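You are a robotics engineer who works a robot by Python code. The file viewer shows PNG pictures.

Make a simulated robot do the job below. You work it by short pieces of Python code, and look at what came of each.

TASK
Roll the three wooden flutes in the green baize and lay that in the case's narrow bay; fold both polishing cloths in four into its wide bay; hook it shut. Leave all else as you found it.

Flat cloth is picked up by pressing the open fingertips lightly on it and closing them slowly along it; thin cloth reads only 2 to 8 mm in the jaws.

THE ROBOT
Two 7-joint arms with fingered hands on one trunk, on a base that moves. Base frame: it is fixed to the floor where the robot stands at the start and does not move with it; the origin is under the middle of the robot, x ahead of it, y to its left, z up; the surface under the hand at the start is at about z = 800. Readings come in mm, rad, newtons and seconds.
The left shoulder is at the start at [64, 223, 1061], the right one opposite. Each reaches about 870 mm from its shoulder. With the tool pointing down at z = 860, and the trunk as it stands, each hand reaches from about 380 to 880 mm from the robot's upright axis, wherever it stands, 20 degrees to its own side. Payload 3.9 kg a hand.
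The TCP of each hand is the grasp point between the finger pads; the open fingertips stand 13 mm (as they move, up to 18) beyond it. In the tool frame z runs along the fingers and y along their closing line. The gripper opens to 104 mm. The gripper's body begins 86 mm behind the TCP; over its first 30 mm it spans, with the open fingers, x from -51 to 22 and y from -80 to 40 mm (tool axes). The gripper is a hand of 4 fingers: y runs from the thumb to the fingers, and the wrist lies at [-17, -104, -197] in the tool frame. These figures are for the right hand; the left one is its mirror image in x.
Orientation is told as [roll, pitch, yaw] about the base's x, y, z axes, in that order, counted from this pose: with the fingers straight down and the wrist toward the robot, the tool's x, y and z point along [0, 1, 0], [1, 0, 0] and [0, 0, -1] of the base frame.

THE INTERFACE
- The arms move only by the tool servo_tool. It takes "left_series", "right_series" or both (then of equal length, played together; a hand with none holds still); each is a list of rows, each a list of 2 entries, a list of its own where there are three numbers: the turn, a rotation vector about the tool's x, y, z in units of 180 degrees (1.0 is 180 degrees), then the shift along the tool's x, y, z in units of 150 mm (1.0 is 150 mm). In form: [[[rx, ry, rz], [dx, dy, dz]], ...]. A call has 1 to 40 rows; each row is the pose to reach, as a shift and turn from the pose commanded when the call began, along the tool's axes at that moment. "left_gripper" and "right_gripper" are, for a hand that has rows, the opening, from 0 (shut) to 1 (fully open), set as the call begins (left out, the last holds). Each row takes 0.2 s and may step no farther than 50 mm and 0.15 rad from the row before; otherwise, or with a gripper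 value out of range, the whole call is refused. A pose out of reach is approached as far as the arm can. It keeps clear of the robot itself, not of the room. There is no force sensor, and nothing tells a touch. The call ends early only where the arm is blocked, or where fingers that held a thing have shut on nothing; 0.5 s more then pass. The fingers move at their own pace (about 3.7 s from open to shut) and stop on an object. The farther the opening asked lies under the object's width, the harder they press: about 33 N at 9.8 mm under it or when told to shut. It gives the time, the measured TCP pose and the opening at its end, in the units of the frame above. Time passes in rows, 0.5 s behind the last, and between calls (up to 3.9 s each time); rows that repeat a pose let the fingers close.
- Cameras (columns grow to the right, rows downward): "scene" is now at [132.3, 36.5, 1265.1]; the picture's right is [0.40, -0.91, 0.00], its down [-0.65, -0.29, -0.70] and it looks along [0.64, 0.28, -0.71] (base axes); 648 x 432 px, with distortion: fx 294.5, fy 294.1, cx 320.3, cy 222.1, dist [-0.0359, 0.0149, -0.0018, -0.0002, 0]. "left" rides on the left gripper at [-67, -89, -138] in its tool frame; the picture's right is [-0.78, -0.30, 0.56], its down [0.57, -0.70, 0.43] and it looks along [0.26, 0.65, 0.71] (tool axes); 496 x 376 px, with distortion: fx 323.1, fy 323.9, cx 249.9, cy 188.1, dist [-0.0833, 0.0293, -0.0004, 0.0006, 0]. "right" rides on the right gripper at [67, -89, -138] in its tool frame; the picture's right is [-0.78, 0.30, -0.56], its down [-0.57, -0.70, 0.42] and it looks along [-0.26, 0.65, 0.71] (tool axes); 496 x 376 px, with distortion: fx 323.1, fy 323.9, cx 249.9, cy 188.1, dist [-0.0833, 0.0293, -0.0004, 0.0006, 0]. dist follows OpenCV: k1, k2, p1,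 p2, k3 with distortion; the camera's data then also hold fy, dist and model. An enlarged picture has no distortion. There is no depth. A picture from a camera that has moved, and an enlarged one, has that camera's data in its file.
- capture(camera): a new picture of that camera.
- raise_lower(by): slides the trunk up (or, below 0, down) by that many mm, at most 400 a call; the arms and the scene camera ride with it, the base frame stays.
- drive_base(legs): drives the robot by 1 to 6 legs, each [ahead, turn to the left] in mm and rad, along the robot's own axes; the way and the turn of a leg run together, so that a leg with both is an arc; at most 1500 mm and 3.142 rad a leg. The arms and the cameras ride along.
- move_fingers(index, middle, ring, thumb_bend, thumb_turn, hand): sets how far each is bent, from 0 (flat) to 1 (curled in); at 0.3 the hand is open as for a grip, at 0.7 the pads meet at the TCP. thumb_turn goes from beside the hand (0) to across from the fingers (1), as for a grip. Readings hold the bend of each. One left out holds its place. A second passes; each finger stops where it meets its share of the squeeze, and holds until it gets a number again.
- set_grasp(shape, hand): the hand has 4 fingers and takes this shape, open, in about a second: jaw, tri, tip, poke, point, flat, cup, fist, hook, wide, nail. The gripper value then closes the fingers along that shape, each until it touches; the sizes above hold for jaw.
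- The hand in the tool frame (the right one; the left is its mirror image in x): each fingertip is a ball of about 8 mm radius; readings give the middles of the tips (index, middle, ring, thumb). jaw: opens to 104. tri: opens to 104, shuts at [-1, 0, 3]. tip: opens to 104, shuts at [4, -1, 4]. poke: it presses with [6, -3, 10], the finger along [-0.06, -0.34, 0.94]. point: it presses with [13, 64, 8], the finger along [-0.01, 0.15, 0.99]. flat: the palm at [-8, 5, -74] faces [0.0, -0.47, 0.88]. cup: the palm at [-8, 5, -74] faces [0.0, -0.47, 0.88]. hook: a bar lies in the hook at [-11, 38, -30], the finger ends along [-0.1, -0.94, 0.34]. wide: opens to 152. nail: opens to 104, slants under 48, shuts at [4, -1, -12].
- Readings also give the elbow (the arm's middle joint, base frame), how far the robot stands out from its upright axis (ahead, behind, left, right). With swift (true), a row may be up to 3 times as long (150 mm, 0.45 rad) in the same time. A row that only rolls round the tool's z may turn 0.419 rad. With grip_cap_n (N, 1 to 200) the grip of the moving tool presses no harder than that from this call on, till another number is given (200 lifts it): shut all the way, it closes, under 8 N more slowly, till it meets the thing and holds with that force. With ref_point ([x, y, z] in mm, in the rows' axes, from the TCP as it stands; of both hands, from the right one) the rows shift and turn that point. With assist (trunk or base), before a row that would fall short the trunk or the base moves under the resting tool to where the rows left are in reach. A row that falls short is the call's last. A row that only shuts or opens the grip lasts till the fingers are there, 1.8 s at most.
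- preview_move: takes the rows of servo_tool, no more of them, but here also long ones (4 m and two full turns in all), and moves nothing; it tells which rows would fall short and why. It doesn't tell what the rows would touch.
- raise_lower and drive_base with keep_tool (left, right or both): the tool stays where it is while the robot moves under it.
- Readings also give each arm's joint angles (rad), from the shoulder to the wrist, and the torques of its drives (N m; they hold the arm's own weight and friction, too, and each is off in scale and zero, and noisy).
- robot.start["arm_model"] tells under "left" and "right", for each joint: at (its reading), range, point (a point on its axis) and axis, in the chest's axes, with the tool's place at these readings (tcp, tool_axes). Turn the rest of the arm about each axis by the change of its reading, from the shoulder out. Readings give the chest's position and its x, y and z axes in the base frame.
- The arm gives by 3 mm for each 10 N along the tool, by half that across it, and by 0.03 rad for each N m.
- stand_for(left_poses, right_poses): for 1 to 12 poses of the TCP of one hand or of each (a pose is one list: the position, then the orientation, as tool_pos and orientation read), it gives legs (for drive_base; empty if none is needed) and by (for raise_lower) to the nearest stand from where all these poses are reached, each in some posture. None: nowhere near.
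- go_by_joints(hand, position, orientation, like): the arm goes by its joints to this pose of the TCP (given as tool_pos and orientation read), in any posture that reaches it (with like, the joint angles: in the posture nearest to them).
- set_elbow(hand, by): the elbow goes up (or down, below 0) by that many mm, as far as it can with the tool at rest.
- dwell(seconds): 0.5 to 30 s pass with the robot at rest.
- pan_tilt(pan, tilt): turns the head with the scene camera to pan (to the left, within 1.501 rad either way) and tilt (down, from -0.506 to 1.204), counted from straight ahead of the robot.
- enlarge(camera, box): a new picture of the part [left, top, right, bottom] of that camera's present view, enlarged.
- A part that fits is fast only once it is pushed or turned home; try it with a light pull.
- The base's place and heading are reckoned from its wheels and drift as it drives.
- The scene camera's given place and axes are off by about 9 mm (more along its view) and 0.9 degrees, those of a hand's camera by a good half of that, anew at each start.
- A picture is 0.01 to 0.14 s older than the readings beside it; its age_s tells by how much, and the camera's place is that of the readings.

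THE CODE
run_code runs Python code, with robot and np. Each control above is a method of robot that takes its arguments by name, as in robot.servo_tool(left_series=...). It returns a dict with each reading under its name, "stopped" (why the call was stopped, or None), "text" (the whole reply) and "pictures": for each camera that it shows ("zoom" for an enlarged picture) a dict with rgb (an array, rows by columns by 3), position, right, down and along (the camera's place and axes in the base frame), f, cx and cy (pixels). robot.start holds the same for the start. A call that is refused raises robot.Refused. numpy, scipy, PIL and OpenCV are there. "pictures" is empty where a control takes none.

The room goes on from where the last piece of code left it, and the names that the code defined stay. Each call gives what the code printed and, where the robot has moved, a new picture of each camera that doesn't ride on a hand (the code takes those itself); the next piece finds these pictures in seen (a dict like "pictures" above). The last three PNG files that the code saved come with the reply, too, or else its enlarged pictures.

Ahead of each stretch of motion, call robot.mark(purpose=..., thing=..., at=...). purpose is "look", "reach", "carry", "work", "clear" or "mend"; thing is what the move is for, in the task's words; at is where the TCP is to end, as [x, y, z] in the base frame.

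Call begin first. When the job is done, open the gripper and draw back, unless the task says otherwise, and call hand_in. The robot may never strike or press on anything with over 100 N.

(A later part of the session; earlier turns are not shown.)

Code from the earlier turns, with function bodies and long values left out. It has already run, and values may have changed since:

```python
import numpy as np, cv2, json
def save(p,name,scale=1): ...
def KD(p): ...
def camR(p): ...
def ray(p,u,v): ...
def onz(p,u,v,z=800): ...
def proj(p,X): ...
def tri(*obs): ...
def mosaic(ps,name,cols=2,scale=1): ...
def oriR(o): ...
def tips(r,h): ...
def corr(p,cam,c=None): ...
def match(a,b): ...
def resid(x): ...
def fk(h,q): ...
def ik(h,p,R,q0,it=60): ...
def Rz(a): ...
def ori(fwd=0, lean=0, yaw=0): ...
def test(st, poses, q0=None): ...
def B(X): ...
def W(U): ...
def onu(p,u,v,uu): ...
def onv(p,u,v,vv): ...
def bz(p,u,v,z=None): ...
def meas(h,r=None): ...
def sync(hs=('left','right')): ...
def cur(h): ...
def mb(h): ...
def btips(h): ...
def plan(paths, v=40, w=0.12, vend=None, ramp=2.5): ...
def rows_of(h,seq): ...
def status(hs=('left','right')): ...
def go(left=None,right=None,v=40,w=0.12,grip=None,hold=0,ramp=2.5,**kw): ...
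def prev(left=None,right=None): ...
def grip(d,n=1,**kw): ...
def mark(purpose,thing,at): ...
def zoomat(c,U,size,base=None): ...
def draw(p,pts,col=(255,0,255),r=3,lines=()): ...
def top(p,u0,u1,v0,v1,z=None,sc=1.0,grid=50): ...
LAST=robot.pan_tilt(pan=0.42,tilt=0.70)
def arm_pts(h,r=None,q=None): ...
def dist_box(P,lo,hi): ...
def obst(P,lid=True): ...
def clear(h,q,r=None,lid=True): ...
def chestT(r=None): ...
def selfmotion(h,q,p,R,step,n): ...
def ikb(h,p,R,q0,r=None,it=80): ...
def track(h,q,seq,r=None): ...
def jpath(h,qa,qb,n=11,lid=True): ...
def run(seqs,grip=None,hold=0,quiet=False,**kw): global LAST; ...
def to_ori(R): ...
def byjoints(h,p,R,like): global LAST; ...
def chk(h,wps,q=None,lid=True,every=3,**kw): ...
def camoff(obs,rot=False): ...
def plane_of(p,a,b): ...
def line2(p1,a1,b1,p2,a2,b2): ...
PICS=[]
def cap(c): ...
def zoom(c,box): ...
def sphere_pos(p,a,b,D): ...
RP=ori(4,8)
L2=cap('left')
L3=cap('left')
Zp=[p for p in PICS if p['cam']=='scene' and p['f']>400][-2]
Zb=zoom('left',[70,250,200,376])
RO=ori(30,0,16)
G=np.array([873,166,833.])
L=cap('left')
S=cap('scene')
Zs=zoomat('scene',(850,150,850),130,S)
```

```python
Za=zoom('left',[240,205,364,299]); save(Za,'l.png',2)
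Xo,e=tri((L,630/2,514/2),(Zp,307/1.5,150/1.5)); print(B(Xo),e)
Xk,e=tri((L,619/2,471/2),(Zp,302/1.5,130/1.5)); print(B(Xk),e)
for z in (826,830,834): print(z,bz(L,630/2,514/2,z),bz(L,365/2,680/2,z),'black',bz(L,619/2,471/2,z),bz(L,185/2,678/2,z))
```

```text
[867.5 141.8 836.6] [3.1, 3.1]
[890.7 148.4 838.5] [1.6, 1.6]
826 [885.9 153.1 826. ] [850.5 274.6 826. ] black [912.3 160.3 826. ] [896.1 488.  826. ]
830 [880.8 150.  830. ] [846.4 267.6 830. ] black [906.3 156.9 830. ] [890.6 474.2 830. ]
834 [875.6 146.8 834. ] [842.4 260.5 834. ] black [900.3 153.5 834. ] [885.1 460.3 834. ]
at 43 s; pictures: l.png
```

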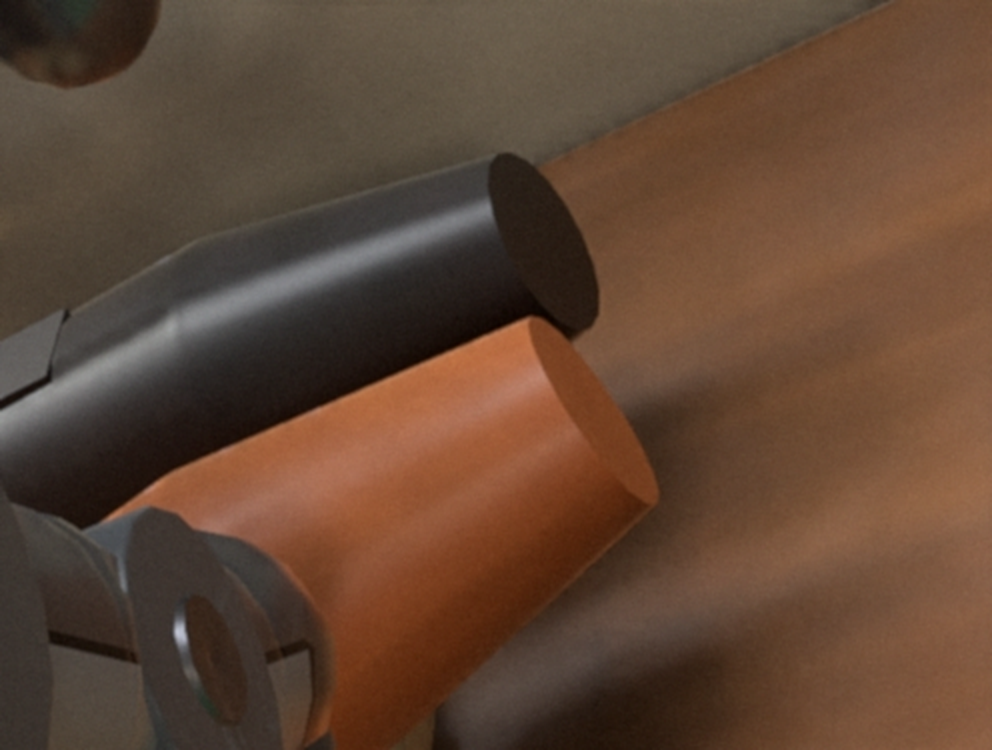

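```python
G=np.array([864.5,168,835.5])
mark('reach','orange flute',G)
go(left=[(G-28*RO[:,2],RO),(G,RO)],v=[16,12])
print(LAST['left_fingertips'])
Za=zoom('left',[150,150,400,340]); save(Za,'l.png',1.5)
```

```text
stopped: None {} t 44.7 chest 1060.0
l tcp [864.  167.8 835.9] dev [-0.5 -0.2  0.4] rot dev 0.004 w 36.4 elbow [390.5 326.7 975.9] q [0.74, 1.08, -0.9, 1.36, 0.08, -0.98, 1.56]
[[-9.0, 26.5, 3.8], [11.1, 26.8, 3.9], [31.2, 27.4, 0.0], [0.5, -27.1, 2.3]]
at 45 s; pictures: scene, l.png
```

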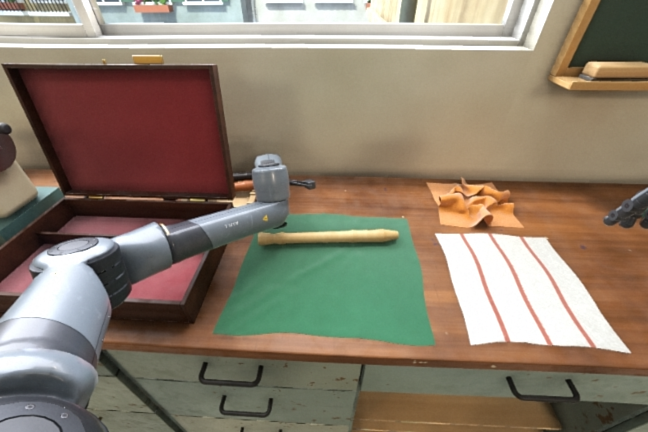

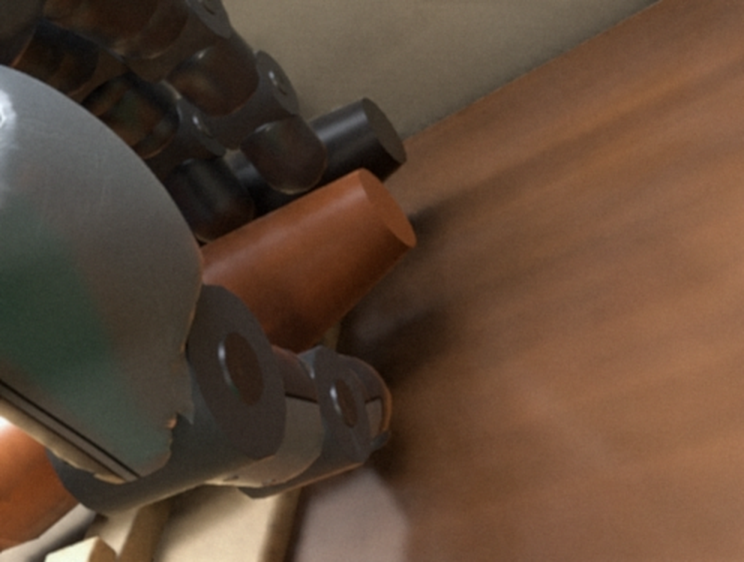

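```python
RO=ori(26,0,16); G=np.array([858.5,189,837.])
mark('reach','orange flute',G)
go(left=[(G,RO)],v=10)
grip({'left':14},4)
print(LAST['left_fingertips'])
Za=zoom('left',[150,150,400,340]); save(Za,'l.png',1.5)
```

```text
stopped: None {} t 46.0 chest 1060.9
l tcp [858.1 188.9 837.1] dev [-0.4 -0.1  0.1] rot dev 0.007 w 36.3 elbow [385.  340.5 989. ] q [0.74, 1.14, -0.9, 1.4, 0.2, -0.96, 1.5]
stopped: None {} t 47.4 chest 1060.9
l tcp [858.3 188.8 836.8] dev [-0.2 -0.2 -0.2] rot dev 0.007 w 26.5 elbow [385.  340.5 989. ] q [0.74, 1.14, -0.9, 1.4, 0.21, -0.96, 1.5]
[[-9.2, 22.4, 2.9], [10.7, 21.9, 2.9], [30.7, 20.7, 1.6], [-0.5, -18.1, 1.8]]
at 47 s; pictures: scene, l.png
```

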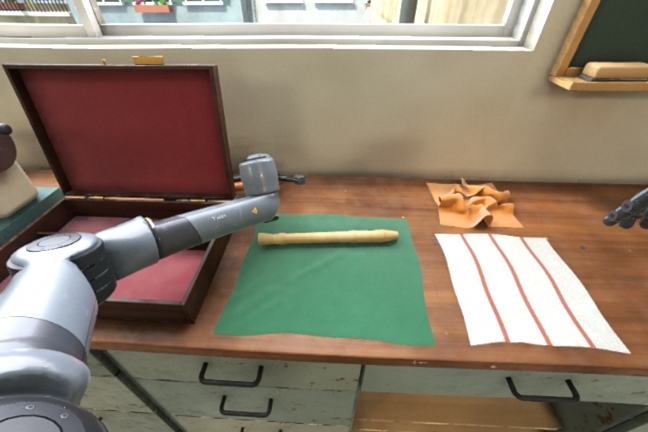

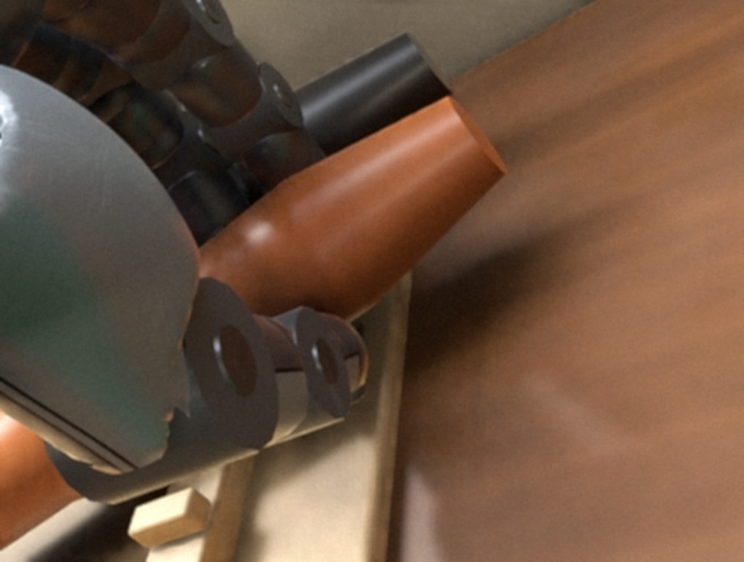

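```python
R5=ori(8,2,2)
mark('carry','orange flute',(815,28,824))
ok=go(left=[((850,180,849),ori(25,1,14)),((824,125,850),ori(20,3,6)),((816,60,836),ori(12,2,3)),((815,28,824),R5)],v=[12,22,22,16],w=0.08)
print(LAST['left_fingertips'])
L2=cap('left'); save(L2,'l.png',1.5)
```

```text
stopped: None {} t 50.1 chest 1059.2
l tcp [814.4  28.7 825.6] dev [-0.6  0.7  1.6] rot dev 0.003 w 25.8 elbow [423.8 268.  989.9] q [0.96, 0.93, -0.96, 1.39, 0.58, -1.16, 1.15]
[[-9.2, 22.4, 2.9], [10.7, 21.9, 2.9], [31.1, 20.4, -0.4], [-0.5, -18.1, 1.8]]
at 50 s; pictures: scene, l.png
```

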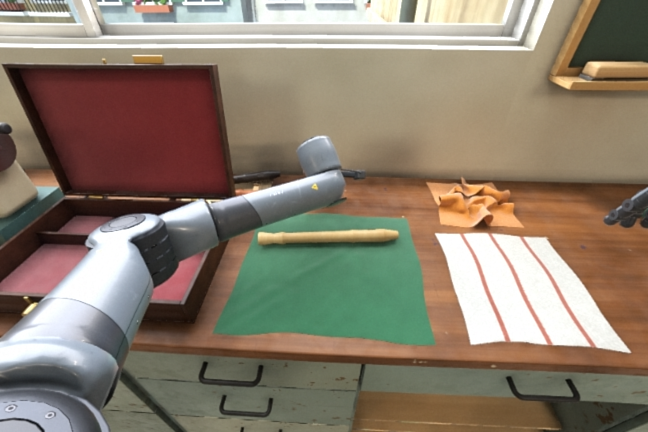

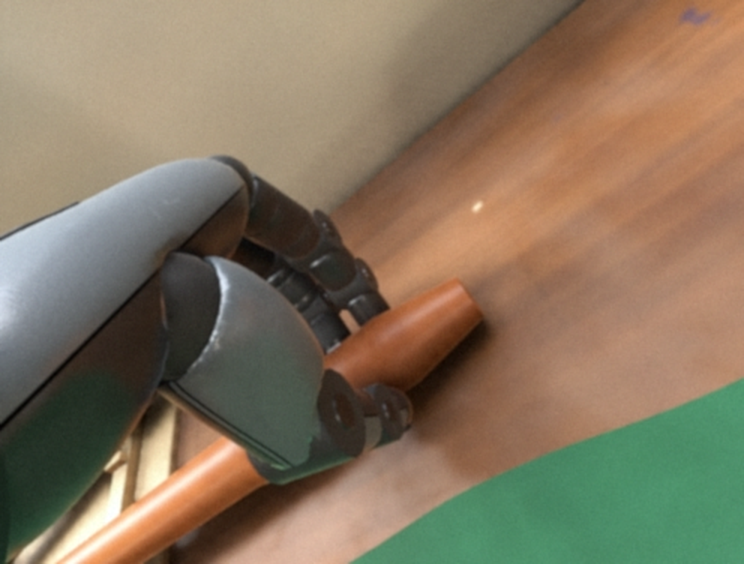

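```python
for z in (820,826,832): print(z,bz(L2,471/1.5,299/1.5,z),bz(L2,235/1.5,470/1.5,z),bz(L2,100/1.5,560/1.5,z))
Zb=zoom('left',[0,240,180,376]); save(Zb,'l.png',2)
Zs=zoomat('scene',(800,220,820),130); save(Zs,'z.png',1.5)
```

```text
820 [818.6 -15.6 820. ] [813.3 106.3 820. ] [812.1 210.9 820. ]
826 [813.2 -17.1 826. ] [808.2  98.9 826. ] [807.1 198.4 826. ]
832 [807.9 -18.6 832. ] [803.1  91.4 832. ] [802.  185.9 832. ]
at 50 s; pictures: l.png, z.png
```

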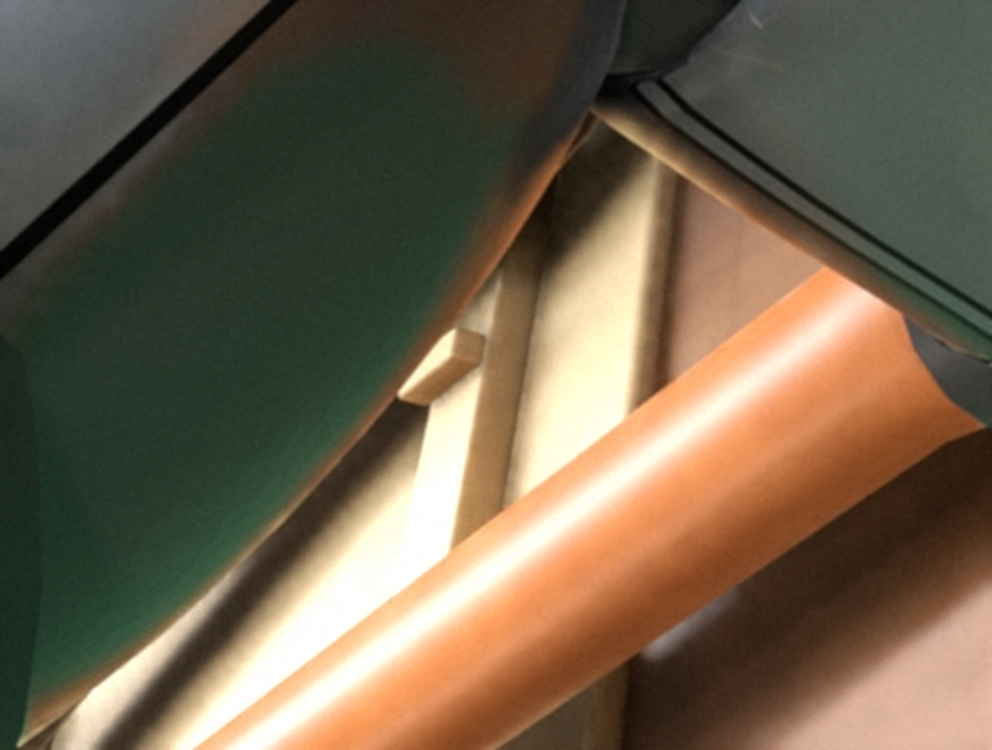

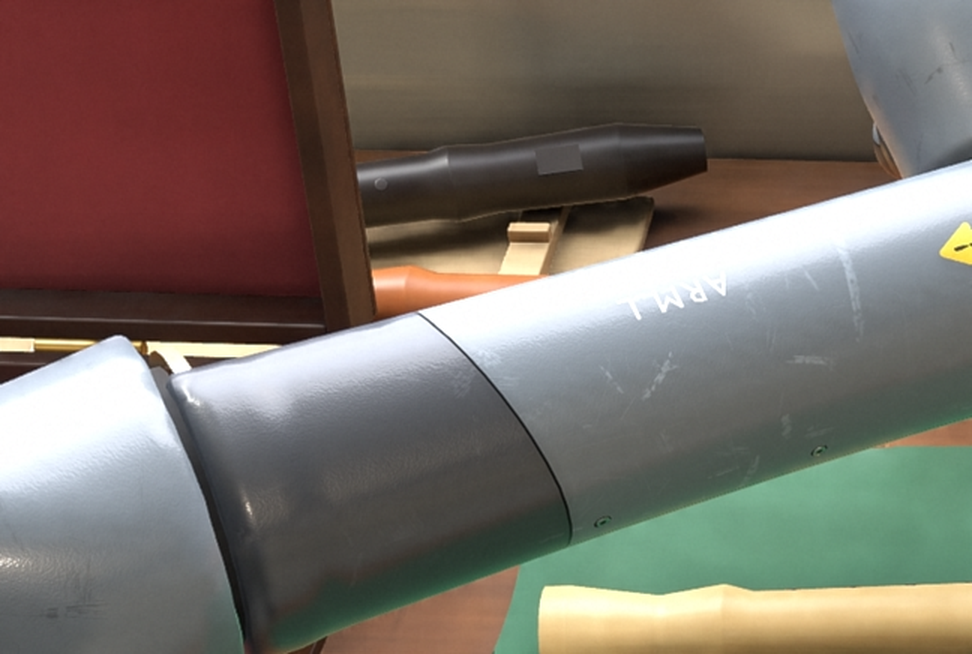

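```python
RG=ori(6,3,2); G=np.array([808.5,141,828.])
mark('reach','orange flute',G)
run({'left':[((814.5,28.7,826),R5)]*2},{'left':42},quiet=True)
ok=go(left=[((812,34,856),RG),((807,134,859),RG),((807.5,141,845),RG),(G,RG)],v=[25,35,20,12])
Za=zoom('left',[150,150,400,340]); save(draw(Za,[],lines=[(G-[0,100,3+5],G+[0,100,-3+5])]),'l.png',1.5)
print(LAST['left_fingertips'])
```

```text
stopped: None {} t 53.3 chest 1059.1
l tcp [808.7 140.8 828. ] dev [ 0.2 -0.2  0. ] rot dev 0.003 w 43.8 elbow [ 392.2  339.7 1011. ] q [0.83, 1.18, -0.88, 1.51, 0.73, -1.07, 1.04]
[[-9.1, 29.0, 4.1], [11.2, 28.8, 3.4], [32.0, 29.1, 0.8], [0.1, -30.5, 1.9]]
at 53 s; pictures: scene, l.png
```

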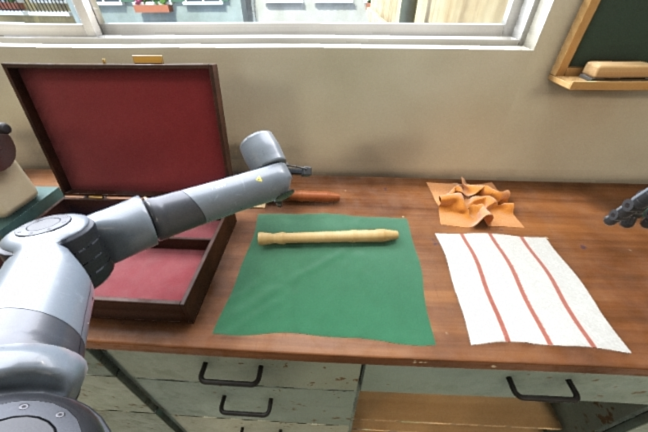

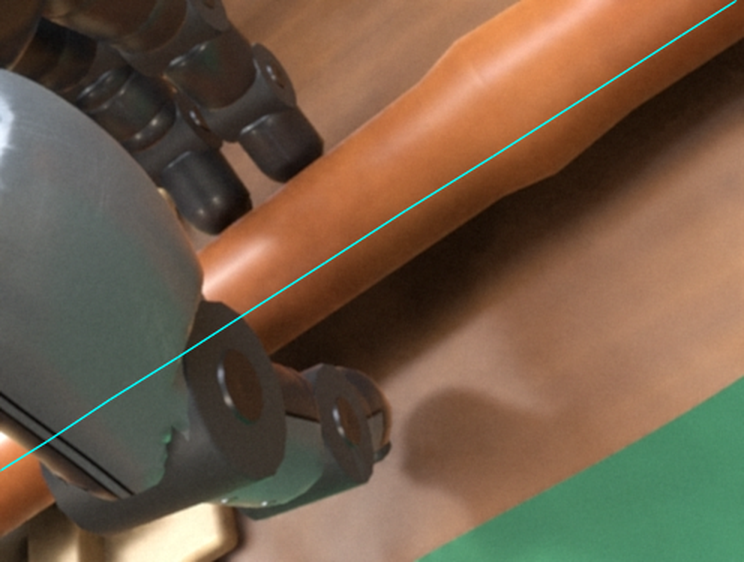

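```python
G=np.array([810.5,141,829.])
run({'left':[(G,RG)]*6},{'left':10})
print(LAST['left_fingertips'])
mark('carry','orange flute',(790,40,875))
ok=go(left=[((810,138,856),RG),((806,70,872),RG),((790,40,875),RG)],v=[14,30,30])
print(LAST['left_fingertips'])
L2=cap('left'); save(L2,'l.png',1.5)
S=cap('scene'); Zs=zoomat('scene',(790,80,850),240,S); save(Zs,'z.png',1.5)
```

```text
stopped: None {} t 54.8 chest 1059.0
l tcp [810.9 140.5 828.6] dev [ 0.4 -0.5 -0.4] rot dev 0.002 w 21.1 elbow [ 393.8  338.2 1010.9] q [0.83, 1.18, -0.88, 1.5, 0.73, -1.07, 1.03]
[[-7.9, 18.6, 3.2], [10.4, 18.1, 2.8], [30.1, 16.7, 0.2], [0.0, -21.4, 1.5]]
stopped: None {} t 57.0 chest 1060.1
l tcp [789.8  39.2 874.6] dev [-0.2 -0.8 -0.4] rot dev 0.004 w 20.9 elbow [ 421.5  290.1 1015.1] q [0.99, 1.03, -0.91, 1.54, 0.69, -1.29, 1.12]
[[-8.1, 19.5, 5.2], [10.4, 18.1, 2.8], [30.1, 16.7, 0.2], [0.0, -21.4, 1.5]]
at 57 s; pictures: scene, l.png, z.png
```

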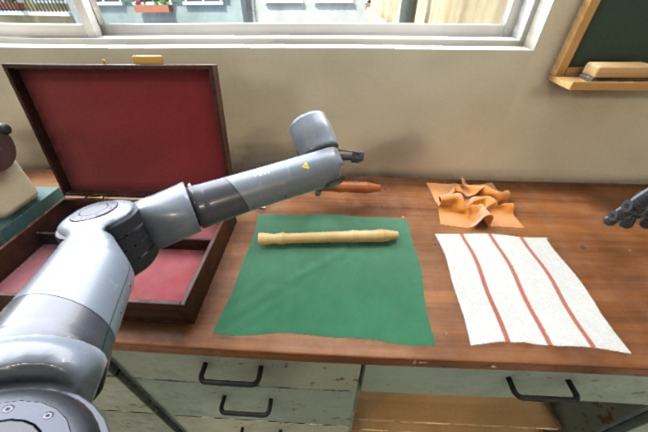

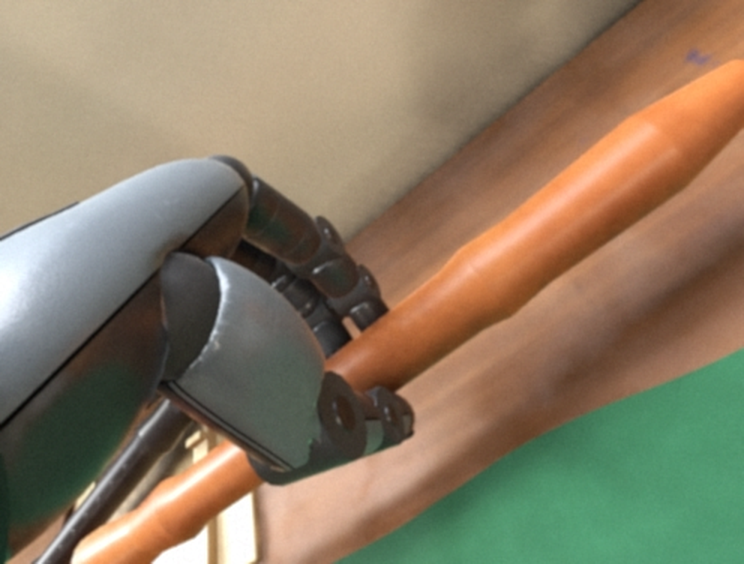

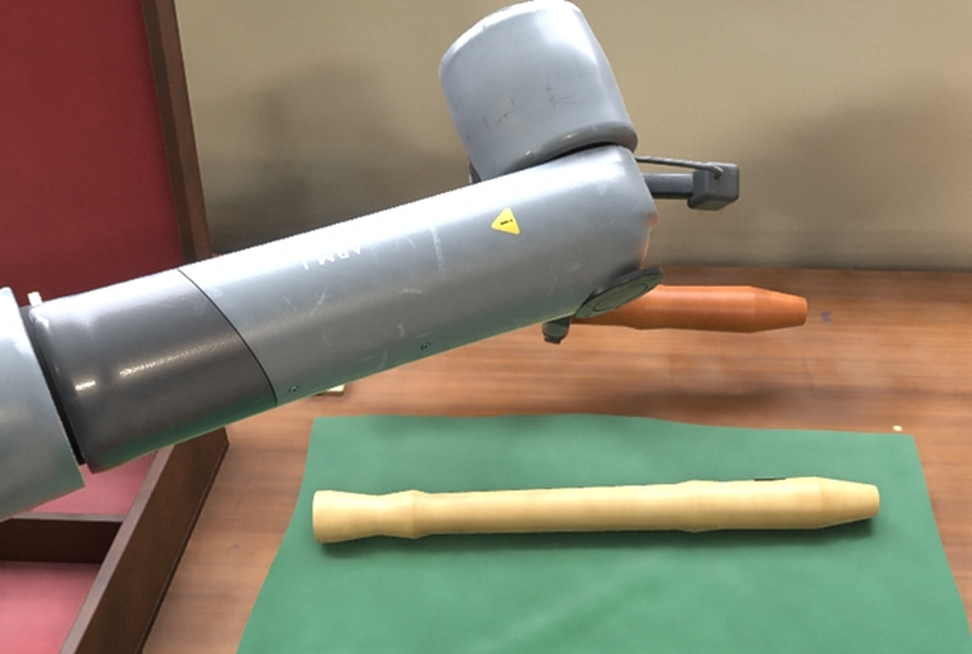

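```python
print('beak',onu(Zs,806/1.5,311/1.5,792),bz(Zs,806/1.5,311/1.5,862),'hand cam',bz(L2,655/1.5,145/1.5,868),bz(L2,160/1.5,520/1.5,876))
RP=ori(6,1,0)
mark('carry','orange flute',(611,3,840))
ok=go(left=[((700,12,878),RP),((625,3,868),RP),((611,3,840),RP)],v=[35,35,20])
L2=cap('left'); save(L2,'l.png',1.5)
S=cap('scene'); Zs=zoomat('scene',(620,0,830),240,S); save(Zs,'z.png',1.5)
```

```text
beak [ 792.  -120.1  867.2] [ 800.  -121.6  862. ] hand cam [801.9 -79.6 868. ] [783.9 161.  876. ]
stopped: None {} t 59.3 chest 1059.7
l tcp [610.4   2.9 839.8] dev [-0.6 -0.1 -0.2] rot dev 0.005 w 20.9 elbow [381.7 348.2 993.9] q [0.73, 1.18, -0.9, 2.21, 0.53, -1.52, 1.5]
at 59 s; pictures: scene, l.png, z.png
```

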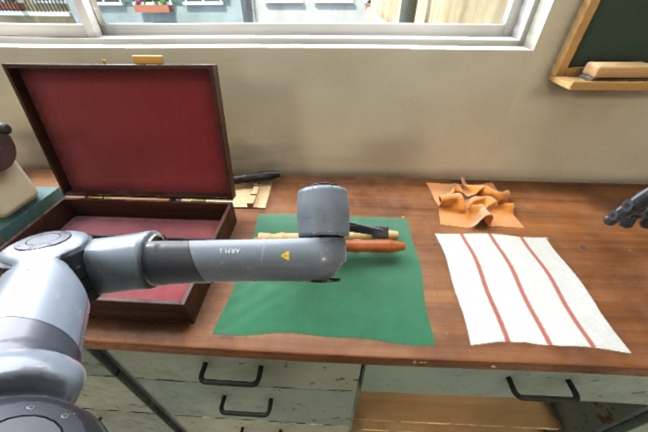

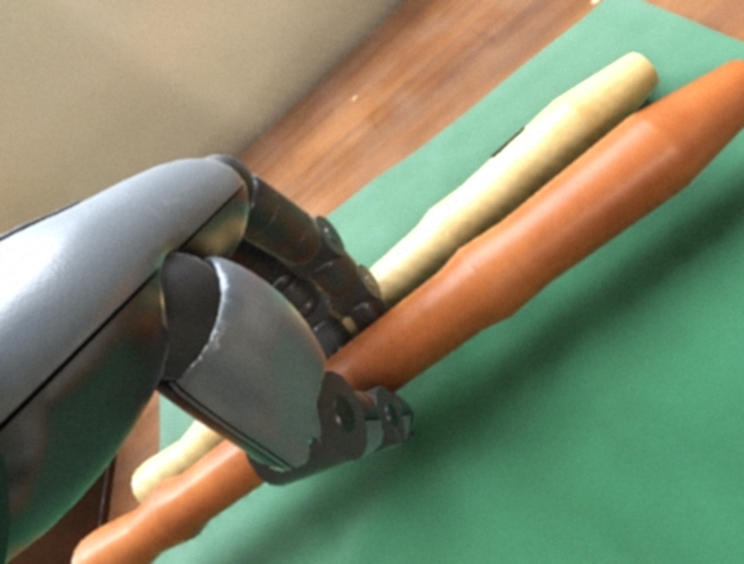

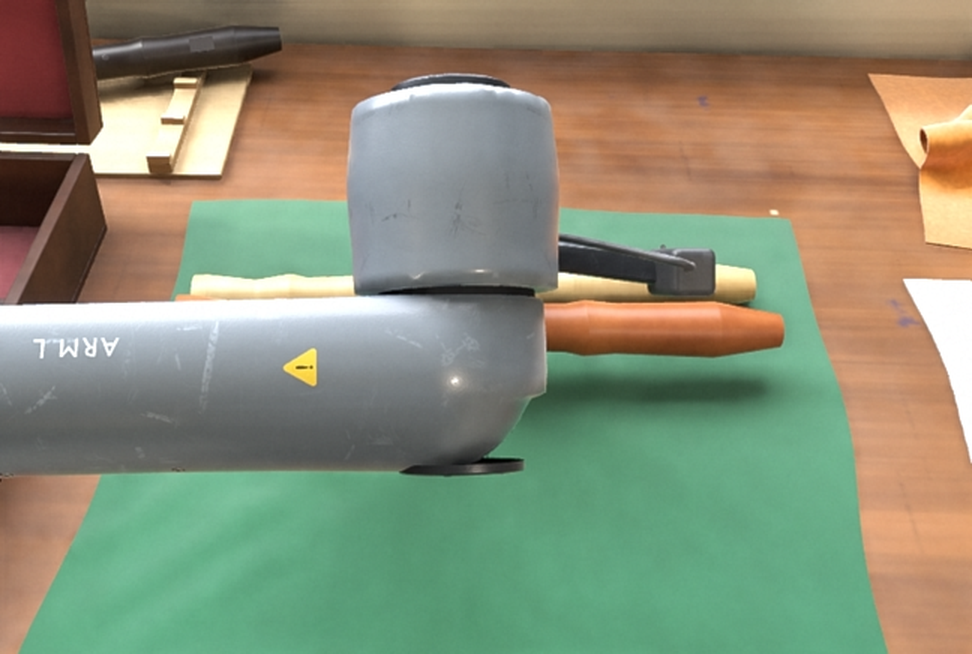

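```python
for z in (826,832): print('black',bz(Zs,280/1.5,39/1.5,z),bz(Zs,98/1.5,63/1.5,z))
Zp=Zs
RP=ori(6,0,-1)
go(left=[((612,4,824),RP)],v=10)
grip({'left':33},3)
mark('reach','black flute',(800,110,905))
go(left=[((612,4,862),RP),((700,50,900),ori(14,3,6)),((800,110,905),ori(22,3,12))],v=[20,40,40])
L=cap('left'); save(L,'l.png',2)
S=cap('scene'); Zs=zoomat('scene',(680,50,830),260,S); save(Zs,'z.png',1.5)
```

```text
black [918.3 158.4 826. ] [879.  284.3 826. ]
black [908.2 156.2 832. ] [869.4 280.5 832. ]
stopped: None {} t 60.6 chest 1059.7
l tcp [611.1   3.5 824.4] dev [-0.9 -0.5  0.4] rot dev 0.006 w 20.9 elbow [375.7 352.7 988.9] q [0.69, 1.18, -0.91, 2.2, 0.5, -1.46, 1.5]
stopped: None {} t 62.0 chest 1059.7
l tcp [611.4   3.4 824.3] dev [-0.6 -0.6  0.3] rot dev 0.007 w 35.1 elbow [375.7 352.7 988.9] q [0.69, 1.18, -0.91, 2.2, 0.5, -1.46, 1.5]
stopped: None {} t 64.4 chest 1059.9
l tcp [800.  109.5 904.4] dev [ 0.  -0.5 -0.6] rot dev 0.003 w 34.3 elbow [ 396.3  336.2 1018. ] q [0.86, 1.18, -0.9, 1.69, 0.38, -1.28, 1.4]
at 64 s; pictures: scene, l.png, z.png
```

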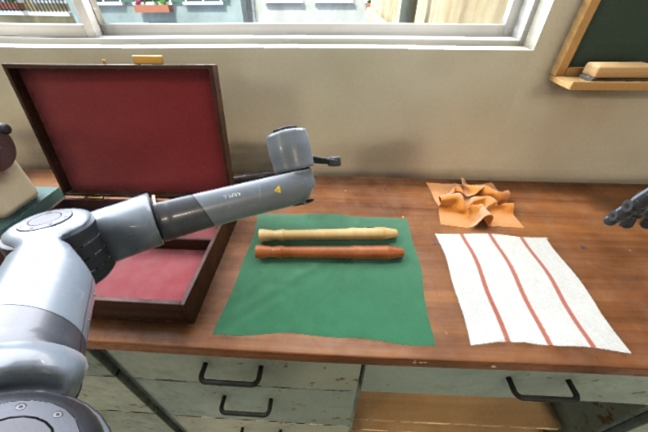

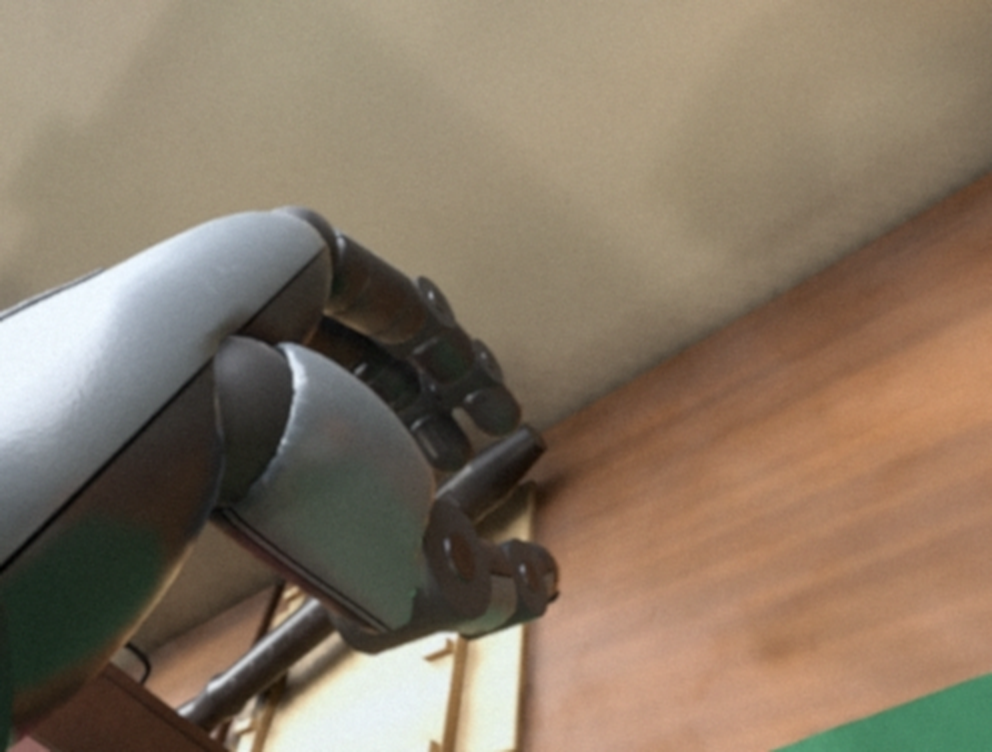

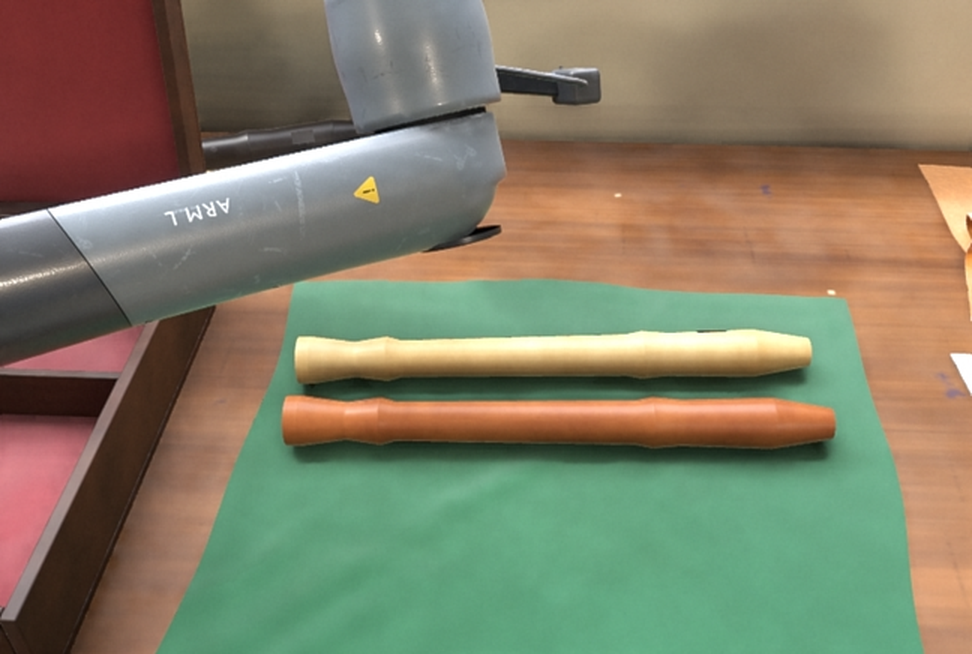

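```python
print(onv(L,537/2,437/2,157),onv(L,537/2,437/2,160)); print([bz(L,537/2,437/2,z) for z in (830,835)],[bz(L,300/2,633/2,z) for z in (830,835)])
print('yellow',bz(Zs,297/1.5,360/1.5,815),bz(Zs,812/1.5,351/1.5,815),'orange',bz(Zs,285/1.5,420/1.5,815),bz(Zs,834/1.5,423/1.5,815))
RO=ori(24,0,17); G=np.array([897,200,838.])
q=chk('left',[(G-50*RO[:,2],RO),(G,RO)],every=2)
hp=np.array([[x,y,z] for x in (-25,51) for y,z in ((-35,10),(35,10),(-69,-86),(55,-50),(30,-100),(-69,-129))])
print(obst(G+hp@RO.T))
```

```text
[909.3 157.  836.5] [913.8 160.  833.3]
[array([918.7, 163.2, 830. ]), array([911.4, 158.4, 835. ])] [array([864.5, 334.8, 830. ]), array([859. , 324.8, 835. ])]
yellow [658.4 167.8 815. ] [ 682.1 -156.   815. ] orange [606.  163.8 815. ] [ 618.9 -159.4  815. ]
0 [809.3 122.3 904.8] [0.86, 1.2, -0.89, 1.66, 0.38, -1.25, 1.39] mg 0.76 el [ 394.3  339.  1018.6] {'case': 108, 'bench': 147, 'wall': 229, 'lid': 114}
2 [852.9 175.2 896.4] [0.85, 1.19, -0.89, 1.48, 0.37, -1.09, 1.38] mg 0.92 el [ 393.7  339.4 1016.9] {'case': 98, 'bench': 134, 'wall': 188, 'lid': 50}
4 [892.8 199.5 852.8] [0.87, 1.08, -0.94, 1.21, 0.33, -0.92, 1.38] mg 1.09 el [404.8 314.4 998.1] {'case': 64, 'bench': 89, 'wall': 149, 'lid': 21}
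5 [897. 200. 838.] [0.87, 1.05, -0.95, 1.16, 0.31, -0.89, 1.4] mg 1.12 el [406.4 308.2 991.9] {'case': 54, 'bench': 75, 'wall': 145, 'lid': 20}
{'case': np.float64(70.60962527651746), 'bench': np.float64(17.628762915921016), 'wall': np.float64(21.224090212331703), 'lid': np.float64(28.998460455076582)}
at 64 s; pictures: none, as the robot has not moved
```

```python
RO=ori(24,0,16); G=np.array([897,200,838.])
mark('reach','black flute',G)
ok=go(left=[(G-52*RO[:,2]-[8,10,0],RO),(G-26*RO[:,2],RO),(G,RO)],v=[35,18,12],grip={'left':40})
print(LAST['left_fingertips'])
Za=zoom('left',[150,150,400,340])
p,R=mb('left')
if ok and np.linalg.norm(p-G)<3:
    grip({'left':14},4); print(LAST['left_fingertips'])
Zb=zoom('left',[150,150,400,340]); mosaic([Za,Zb],'l.png',scale=1.3)
```

```text
stopped: None {} t 66.6 chest 1059.5
l tcp [896.7 199.8 837.4] dev [-0.3 -0.2 -0.6] rot dev 0.002 w 39.6 elbow [404.6 310.5 991.1] q [0.86, 1.06, -0.94, 1.17, 0.31, -0.87, 1.39]
[[-8.8, 27.1, 4.3], [10.9, 27.6, 4.0], [32.1, 28.0, 0.9], [0.6, -29.1, 3.0]]
stopped: None {} t 68.0 chest 1059.5
l tcp [896.7 199.8 838.1] dev [-0.3 -0.2  0.1] rot dev 0.002 w 24.2 elbow [404.6 310.5 991.1] q [0.86, 1.06, -0.94, 1.17, 0.31, -0.87, 1.38]
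[[-9.2, 21.1, 3.4], [11.1, 21.6, 3.6], [30.4, 20.4, -0.1], [-0.1, -18.4, 1.9]]
at 68 s; pictures: scene, l.png
```

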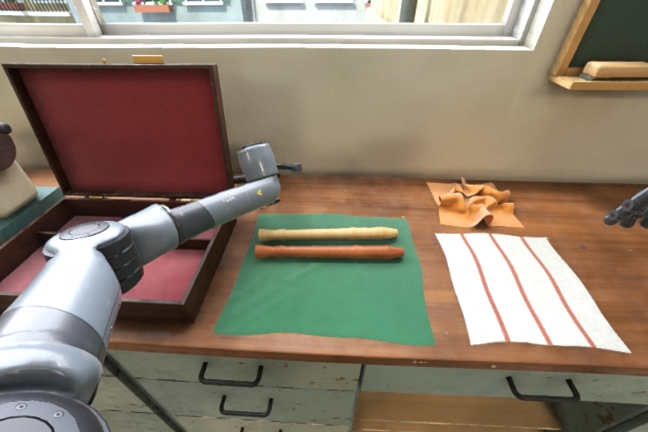

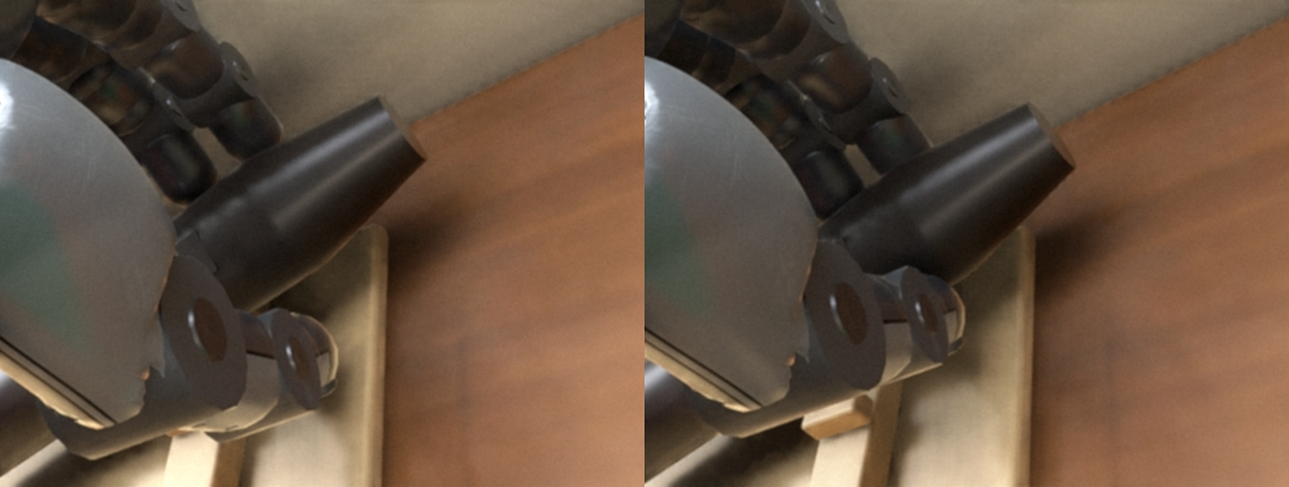

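```python
R5=ori(8,2,0)
mark('carry','black flute',(853,28,825))
ok=go(left=[((889,190,850),ori(24,1,13)),((862,135,850),ori(20,3,5)),((854,62,836),ori(12,2,1)),((853,28,825),R5)],v=[12,22,22,16],w=0.08)
print(LAST['left_fingertips'])
L2=cap('left'); save(L2,'l.png',1.5)
Zs=zoomat('scene',(820,180,820),160); save(Zs,'z.png',1.5)
```

```text
stopped: stopped in row 10 (left hand): the held thing left the tool; the commanded pose is now the measured one {'stopped in row 10 (left hand)': 'the held thing left the tool; the commanded pose is now the measured one'} t 70.2 chest 1059.7
l tcp [853.3  61.5 836.7] dev [ 0.3 33.5 11.7] rot dev 0.073 w 10.4 elbow [ 424.5  273.  1001. ] q [0.99, 0.96, -0.98, 1.28, 0.58, -1.01, 1.1]
[[-8.0, 12.8, 3.5], [11.0, 11.8, 2.8], [30.7, 14.2, 0.4], [0.3, -7.2, 1.8]]
at 70 s; pictures: scene, l.png, z.png
```

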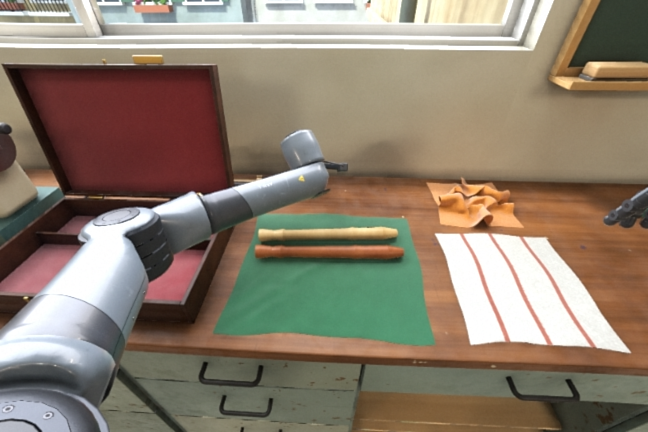

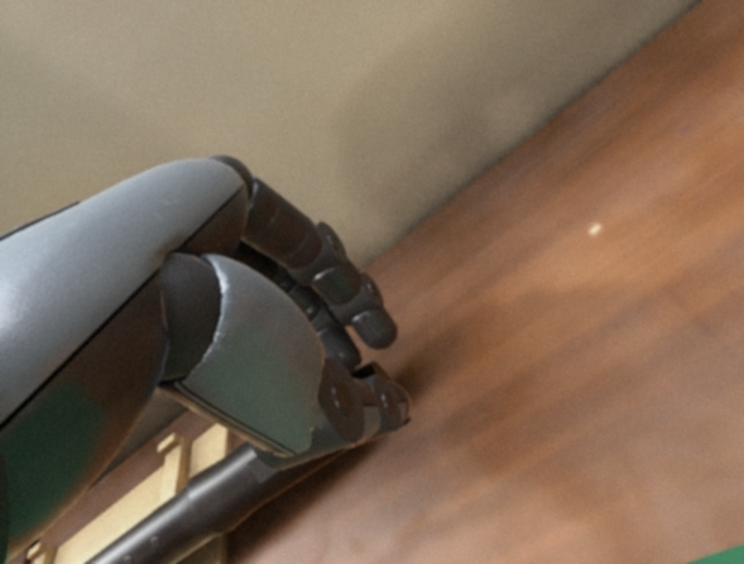

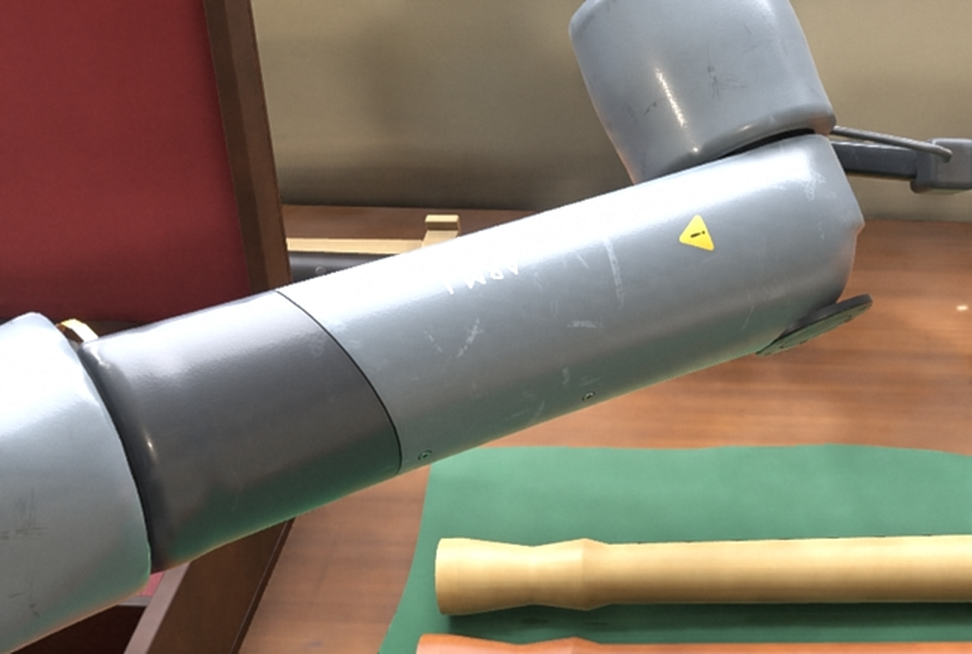

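```python
Zb=zoom('left',[0,240,280,376]); save(Zb,'l.png',2.4); print(Zb['rgb'].shape)
for z in (822,828,832): print(z,'bulge',bz(L2,205/1.5,511/1.5,z),'further',bz(L2,130/1.5,555/1.5,z), 'head',bz(L2,275/1.5,475/1.5,z))
```

```text
(375, 496, 3)
822 bulge [853.  172.1 822. ] further [855.9 233.6 822. ] head [848.3 125.2 822. ]
828 bulge [847.4 163.2 828. ] further [850.2 221.8 828. ] head [843.  118.6 828. ]
832 bulge [843.7 157.3 832. ] further [846.4 213.9 832. ] head [839.4 114.2 832. ]
at 70 s; pictures: l.png
```

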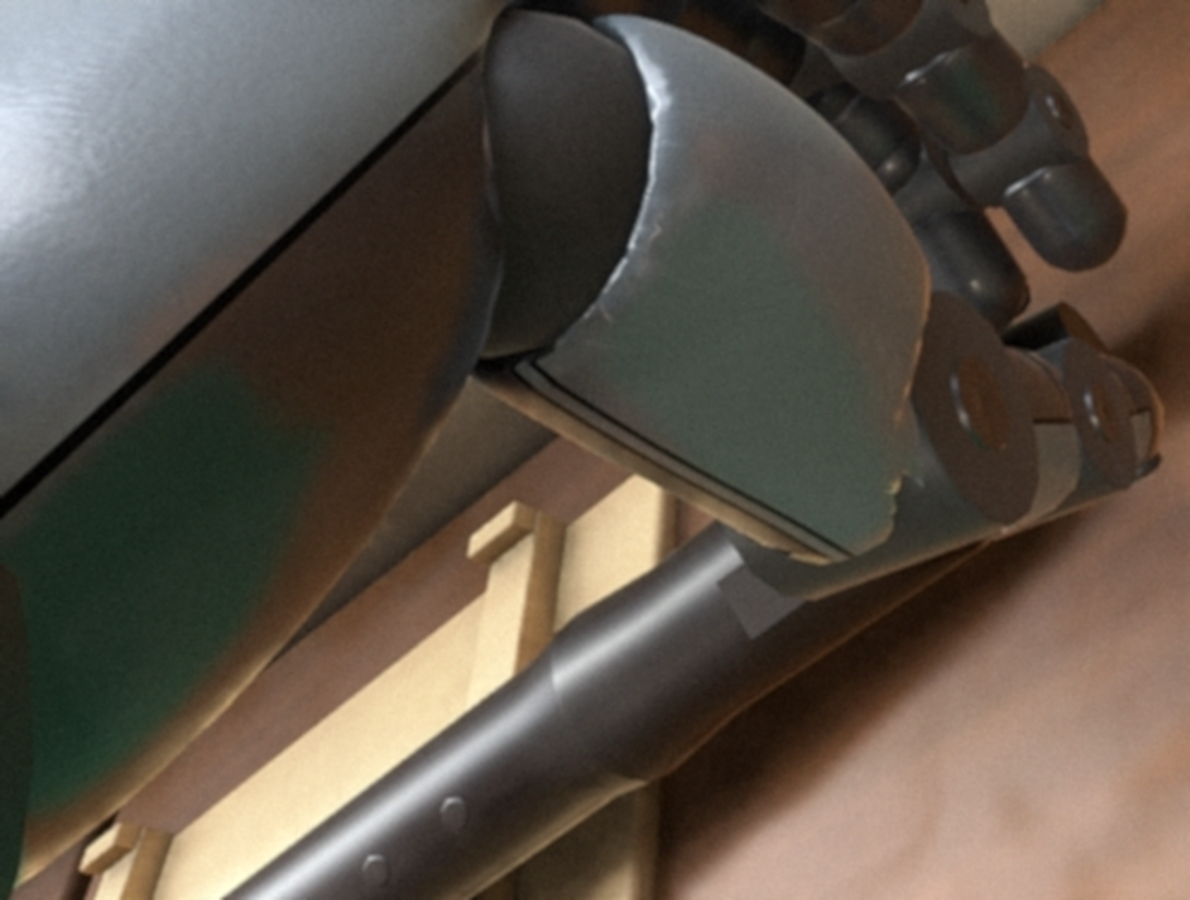

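```python
print('beak',[bz(Zb,1075/2.4,330/2.4,z) for z in (817,821)],'hole',[bz(Zb,453/2.4,812/2.4,z) for z in (836,840)])
RG=ori(8,8,0); G=np.array([847,192,831.])
q=chk('left',[((846,75,862),RG),((842,180,866),RG),(G,RG)],every=2)
hp=np.array([[x,y,z] for x in (-25,51) for y,z in ((-35,10),(35,10),(-69,-86),(55,-50),(30,-100),(-69,-129),(-30,-129))])
print(obst(G+hp@RG.T))
```

```text
beak [array([868.8,  68.7, 817. ]), array([864.8,  66.2, 821. ])] hole [array([841. , 186.5, 836. ]), array([837.3, 179.3, 840. ])]
0 [851.   63.6 845.1] [1.02, 0.96, -0.99, 1.28, 0.62, -1.06, 1.06] mg 0.95 el [ 427.5  269.7 1007.1] {'case': 103, 'bench': 131, 'wall': 163, 'lid': 131}
2 [843.8 108.4 864.4] [1.02, 1.06, -0.97, 1.33, 0.7, -1.12, 0.95] mg 0.89 el [ 421.6  292.3 1022.9] {'case': 119, 'bench': 159, 'wall': 163, 'lid': 95}
4 [842.  177.2 866. ] [0.94, 1.2, -0.92, 1.38, 0.78, -1.04, 0.88] mg 0.96 el [ 401.4  331.6 1031.7] {'case': 119, 'bench': 162, 'wall': 165, 'lid': 27}
6 [847. 192. 831.] [0.89, 1.18, -0.94, 1.33, 0.75, -0.96, 0.89] mg 1.04 el [ 399.   331.9 1019.5] {'case': 89, 'bench': 127, 'wall': 160, 'lid': 12}
{'case': np.float64(69.32922994641105), 'bench': np.float64(15.877166038993664), 'wall': np.float64(64.94196131386764), 'lid': np.float64(13.465215176745545)}
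at 70 s; pictures: none, as the robot has not moved
```

```python
G=np.array([849,192,831.]); RG=ori(8,7,0)
mark('mend','black flute',G)
ok=go(left=[((850,72,862),RG),((845,180,866),RG),((846.5,190,848),RG),(G,RG)],v=[25,35,20,12],grip={'left':42})
print(LAST['left_fingertips'])
Za=zoom('left',[150,150,400,340]); save(draw(Za,[],lines=[(G-[0,100,3+5],G+[0,100,-3+5])]),'l.png',1.5)
```

```text
stopped: None {} t 72.7 chest 1059.2
l tcp [849.3 192.7 830.6] dev [ 0.3  0.7 -0.4] rot dev 0.001 w 40.6 elbow [ 399.  332. 1017.] q [0.88, 1.18, -0.92, 1.32, 0.76, -0.95, 0.88]
[[-8.6, 28.4, 4.0], [11.2, 28.1, 3.5], [32.0, 28.4, -0.1], [0.0, -29.8, 3.0]]
at 73 s; pictures: scene, l.png
```

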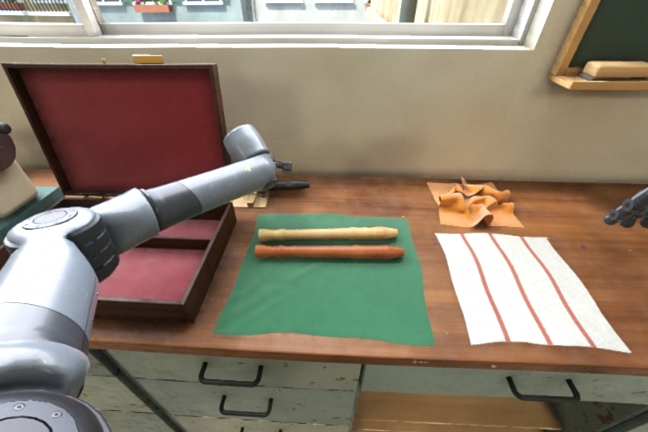

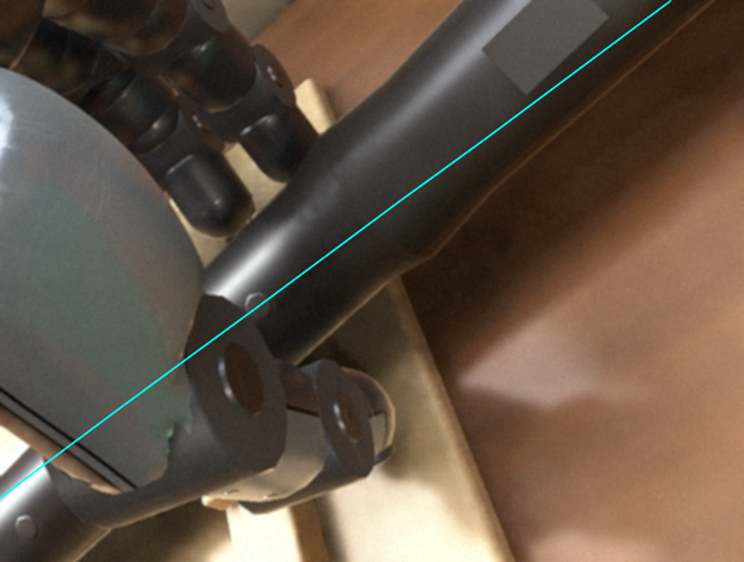

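```python
RG=ori(8,6,3); G=np.array([849.5,193,830.5])
run({'left':[(G,RG)]*6},{'left':10})
print(LAST['left_fingertips'])
mark('carry','black flute',(848,130,880))
ok=go(left=[((849,190,858),RG),((848,130,880),ori(8,8,3))],v=[14,25])
print(LAST['left_fingertips'])
L2=cap('left'); save(L2,'l.png',1.5)
S=cap('scene'); Zs=zoomat('scene',(830,130,850),200,S); save(Zs,'z.png',1.5)
```

```text
stopped: None {} t 74.4 chest 1059.2
l tcp [849.1 194.  830.1] dev [-0.4  1.  -0.4] rot dev 0.005 w 7.6 elbow [ 399.5  330.7 1014.9] q [0.88, 1.17, -0.92, 1.32, 0.74, -0.98, 0.94]
[[-7.2, 7.8, 2.2], [11.0, 5.6, 1.8], [29.6, 8.8, -0.7], [-0.2, -2.8, -0.8]]
stopped: None {} t 76.2 chest 1059.3
l tcp [847.8 130.5 879.9] dev [-0.2  0.5 -0.1] rot dev 0.005 w 5.0 elbow [ 419.7  299.4 1029. ] q [1.03, 1.09, -0.95, 1.33, 0.72, -1.15, 0.95]
[[-8.4, 10.0, 2.9], [10.5, 7.6, 3.8], [30.0, 12.0, 0.2], [0.1, -11.3, 2.2]]
at 76 s; pictures: scene, l.png, z.png
```

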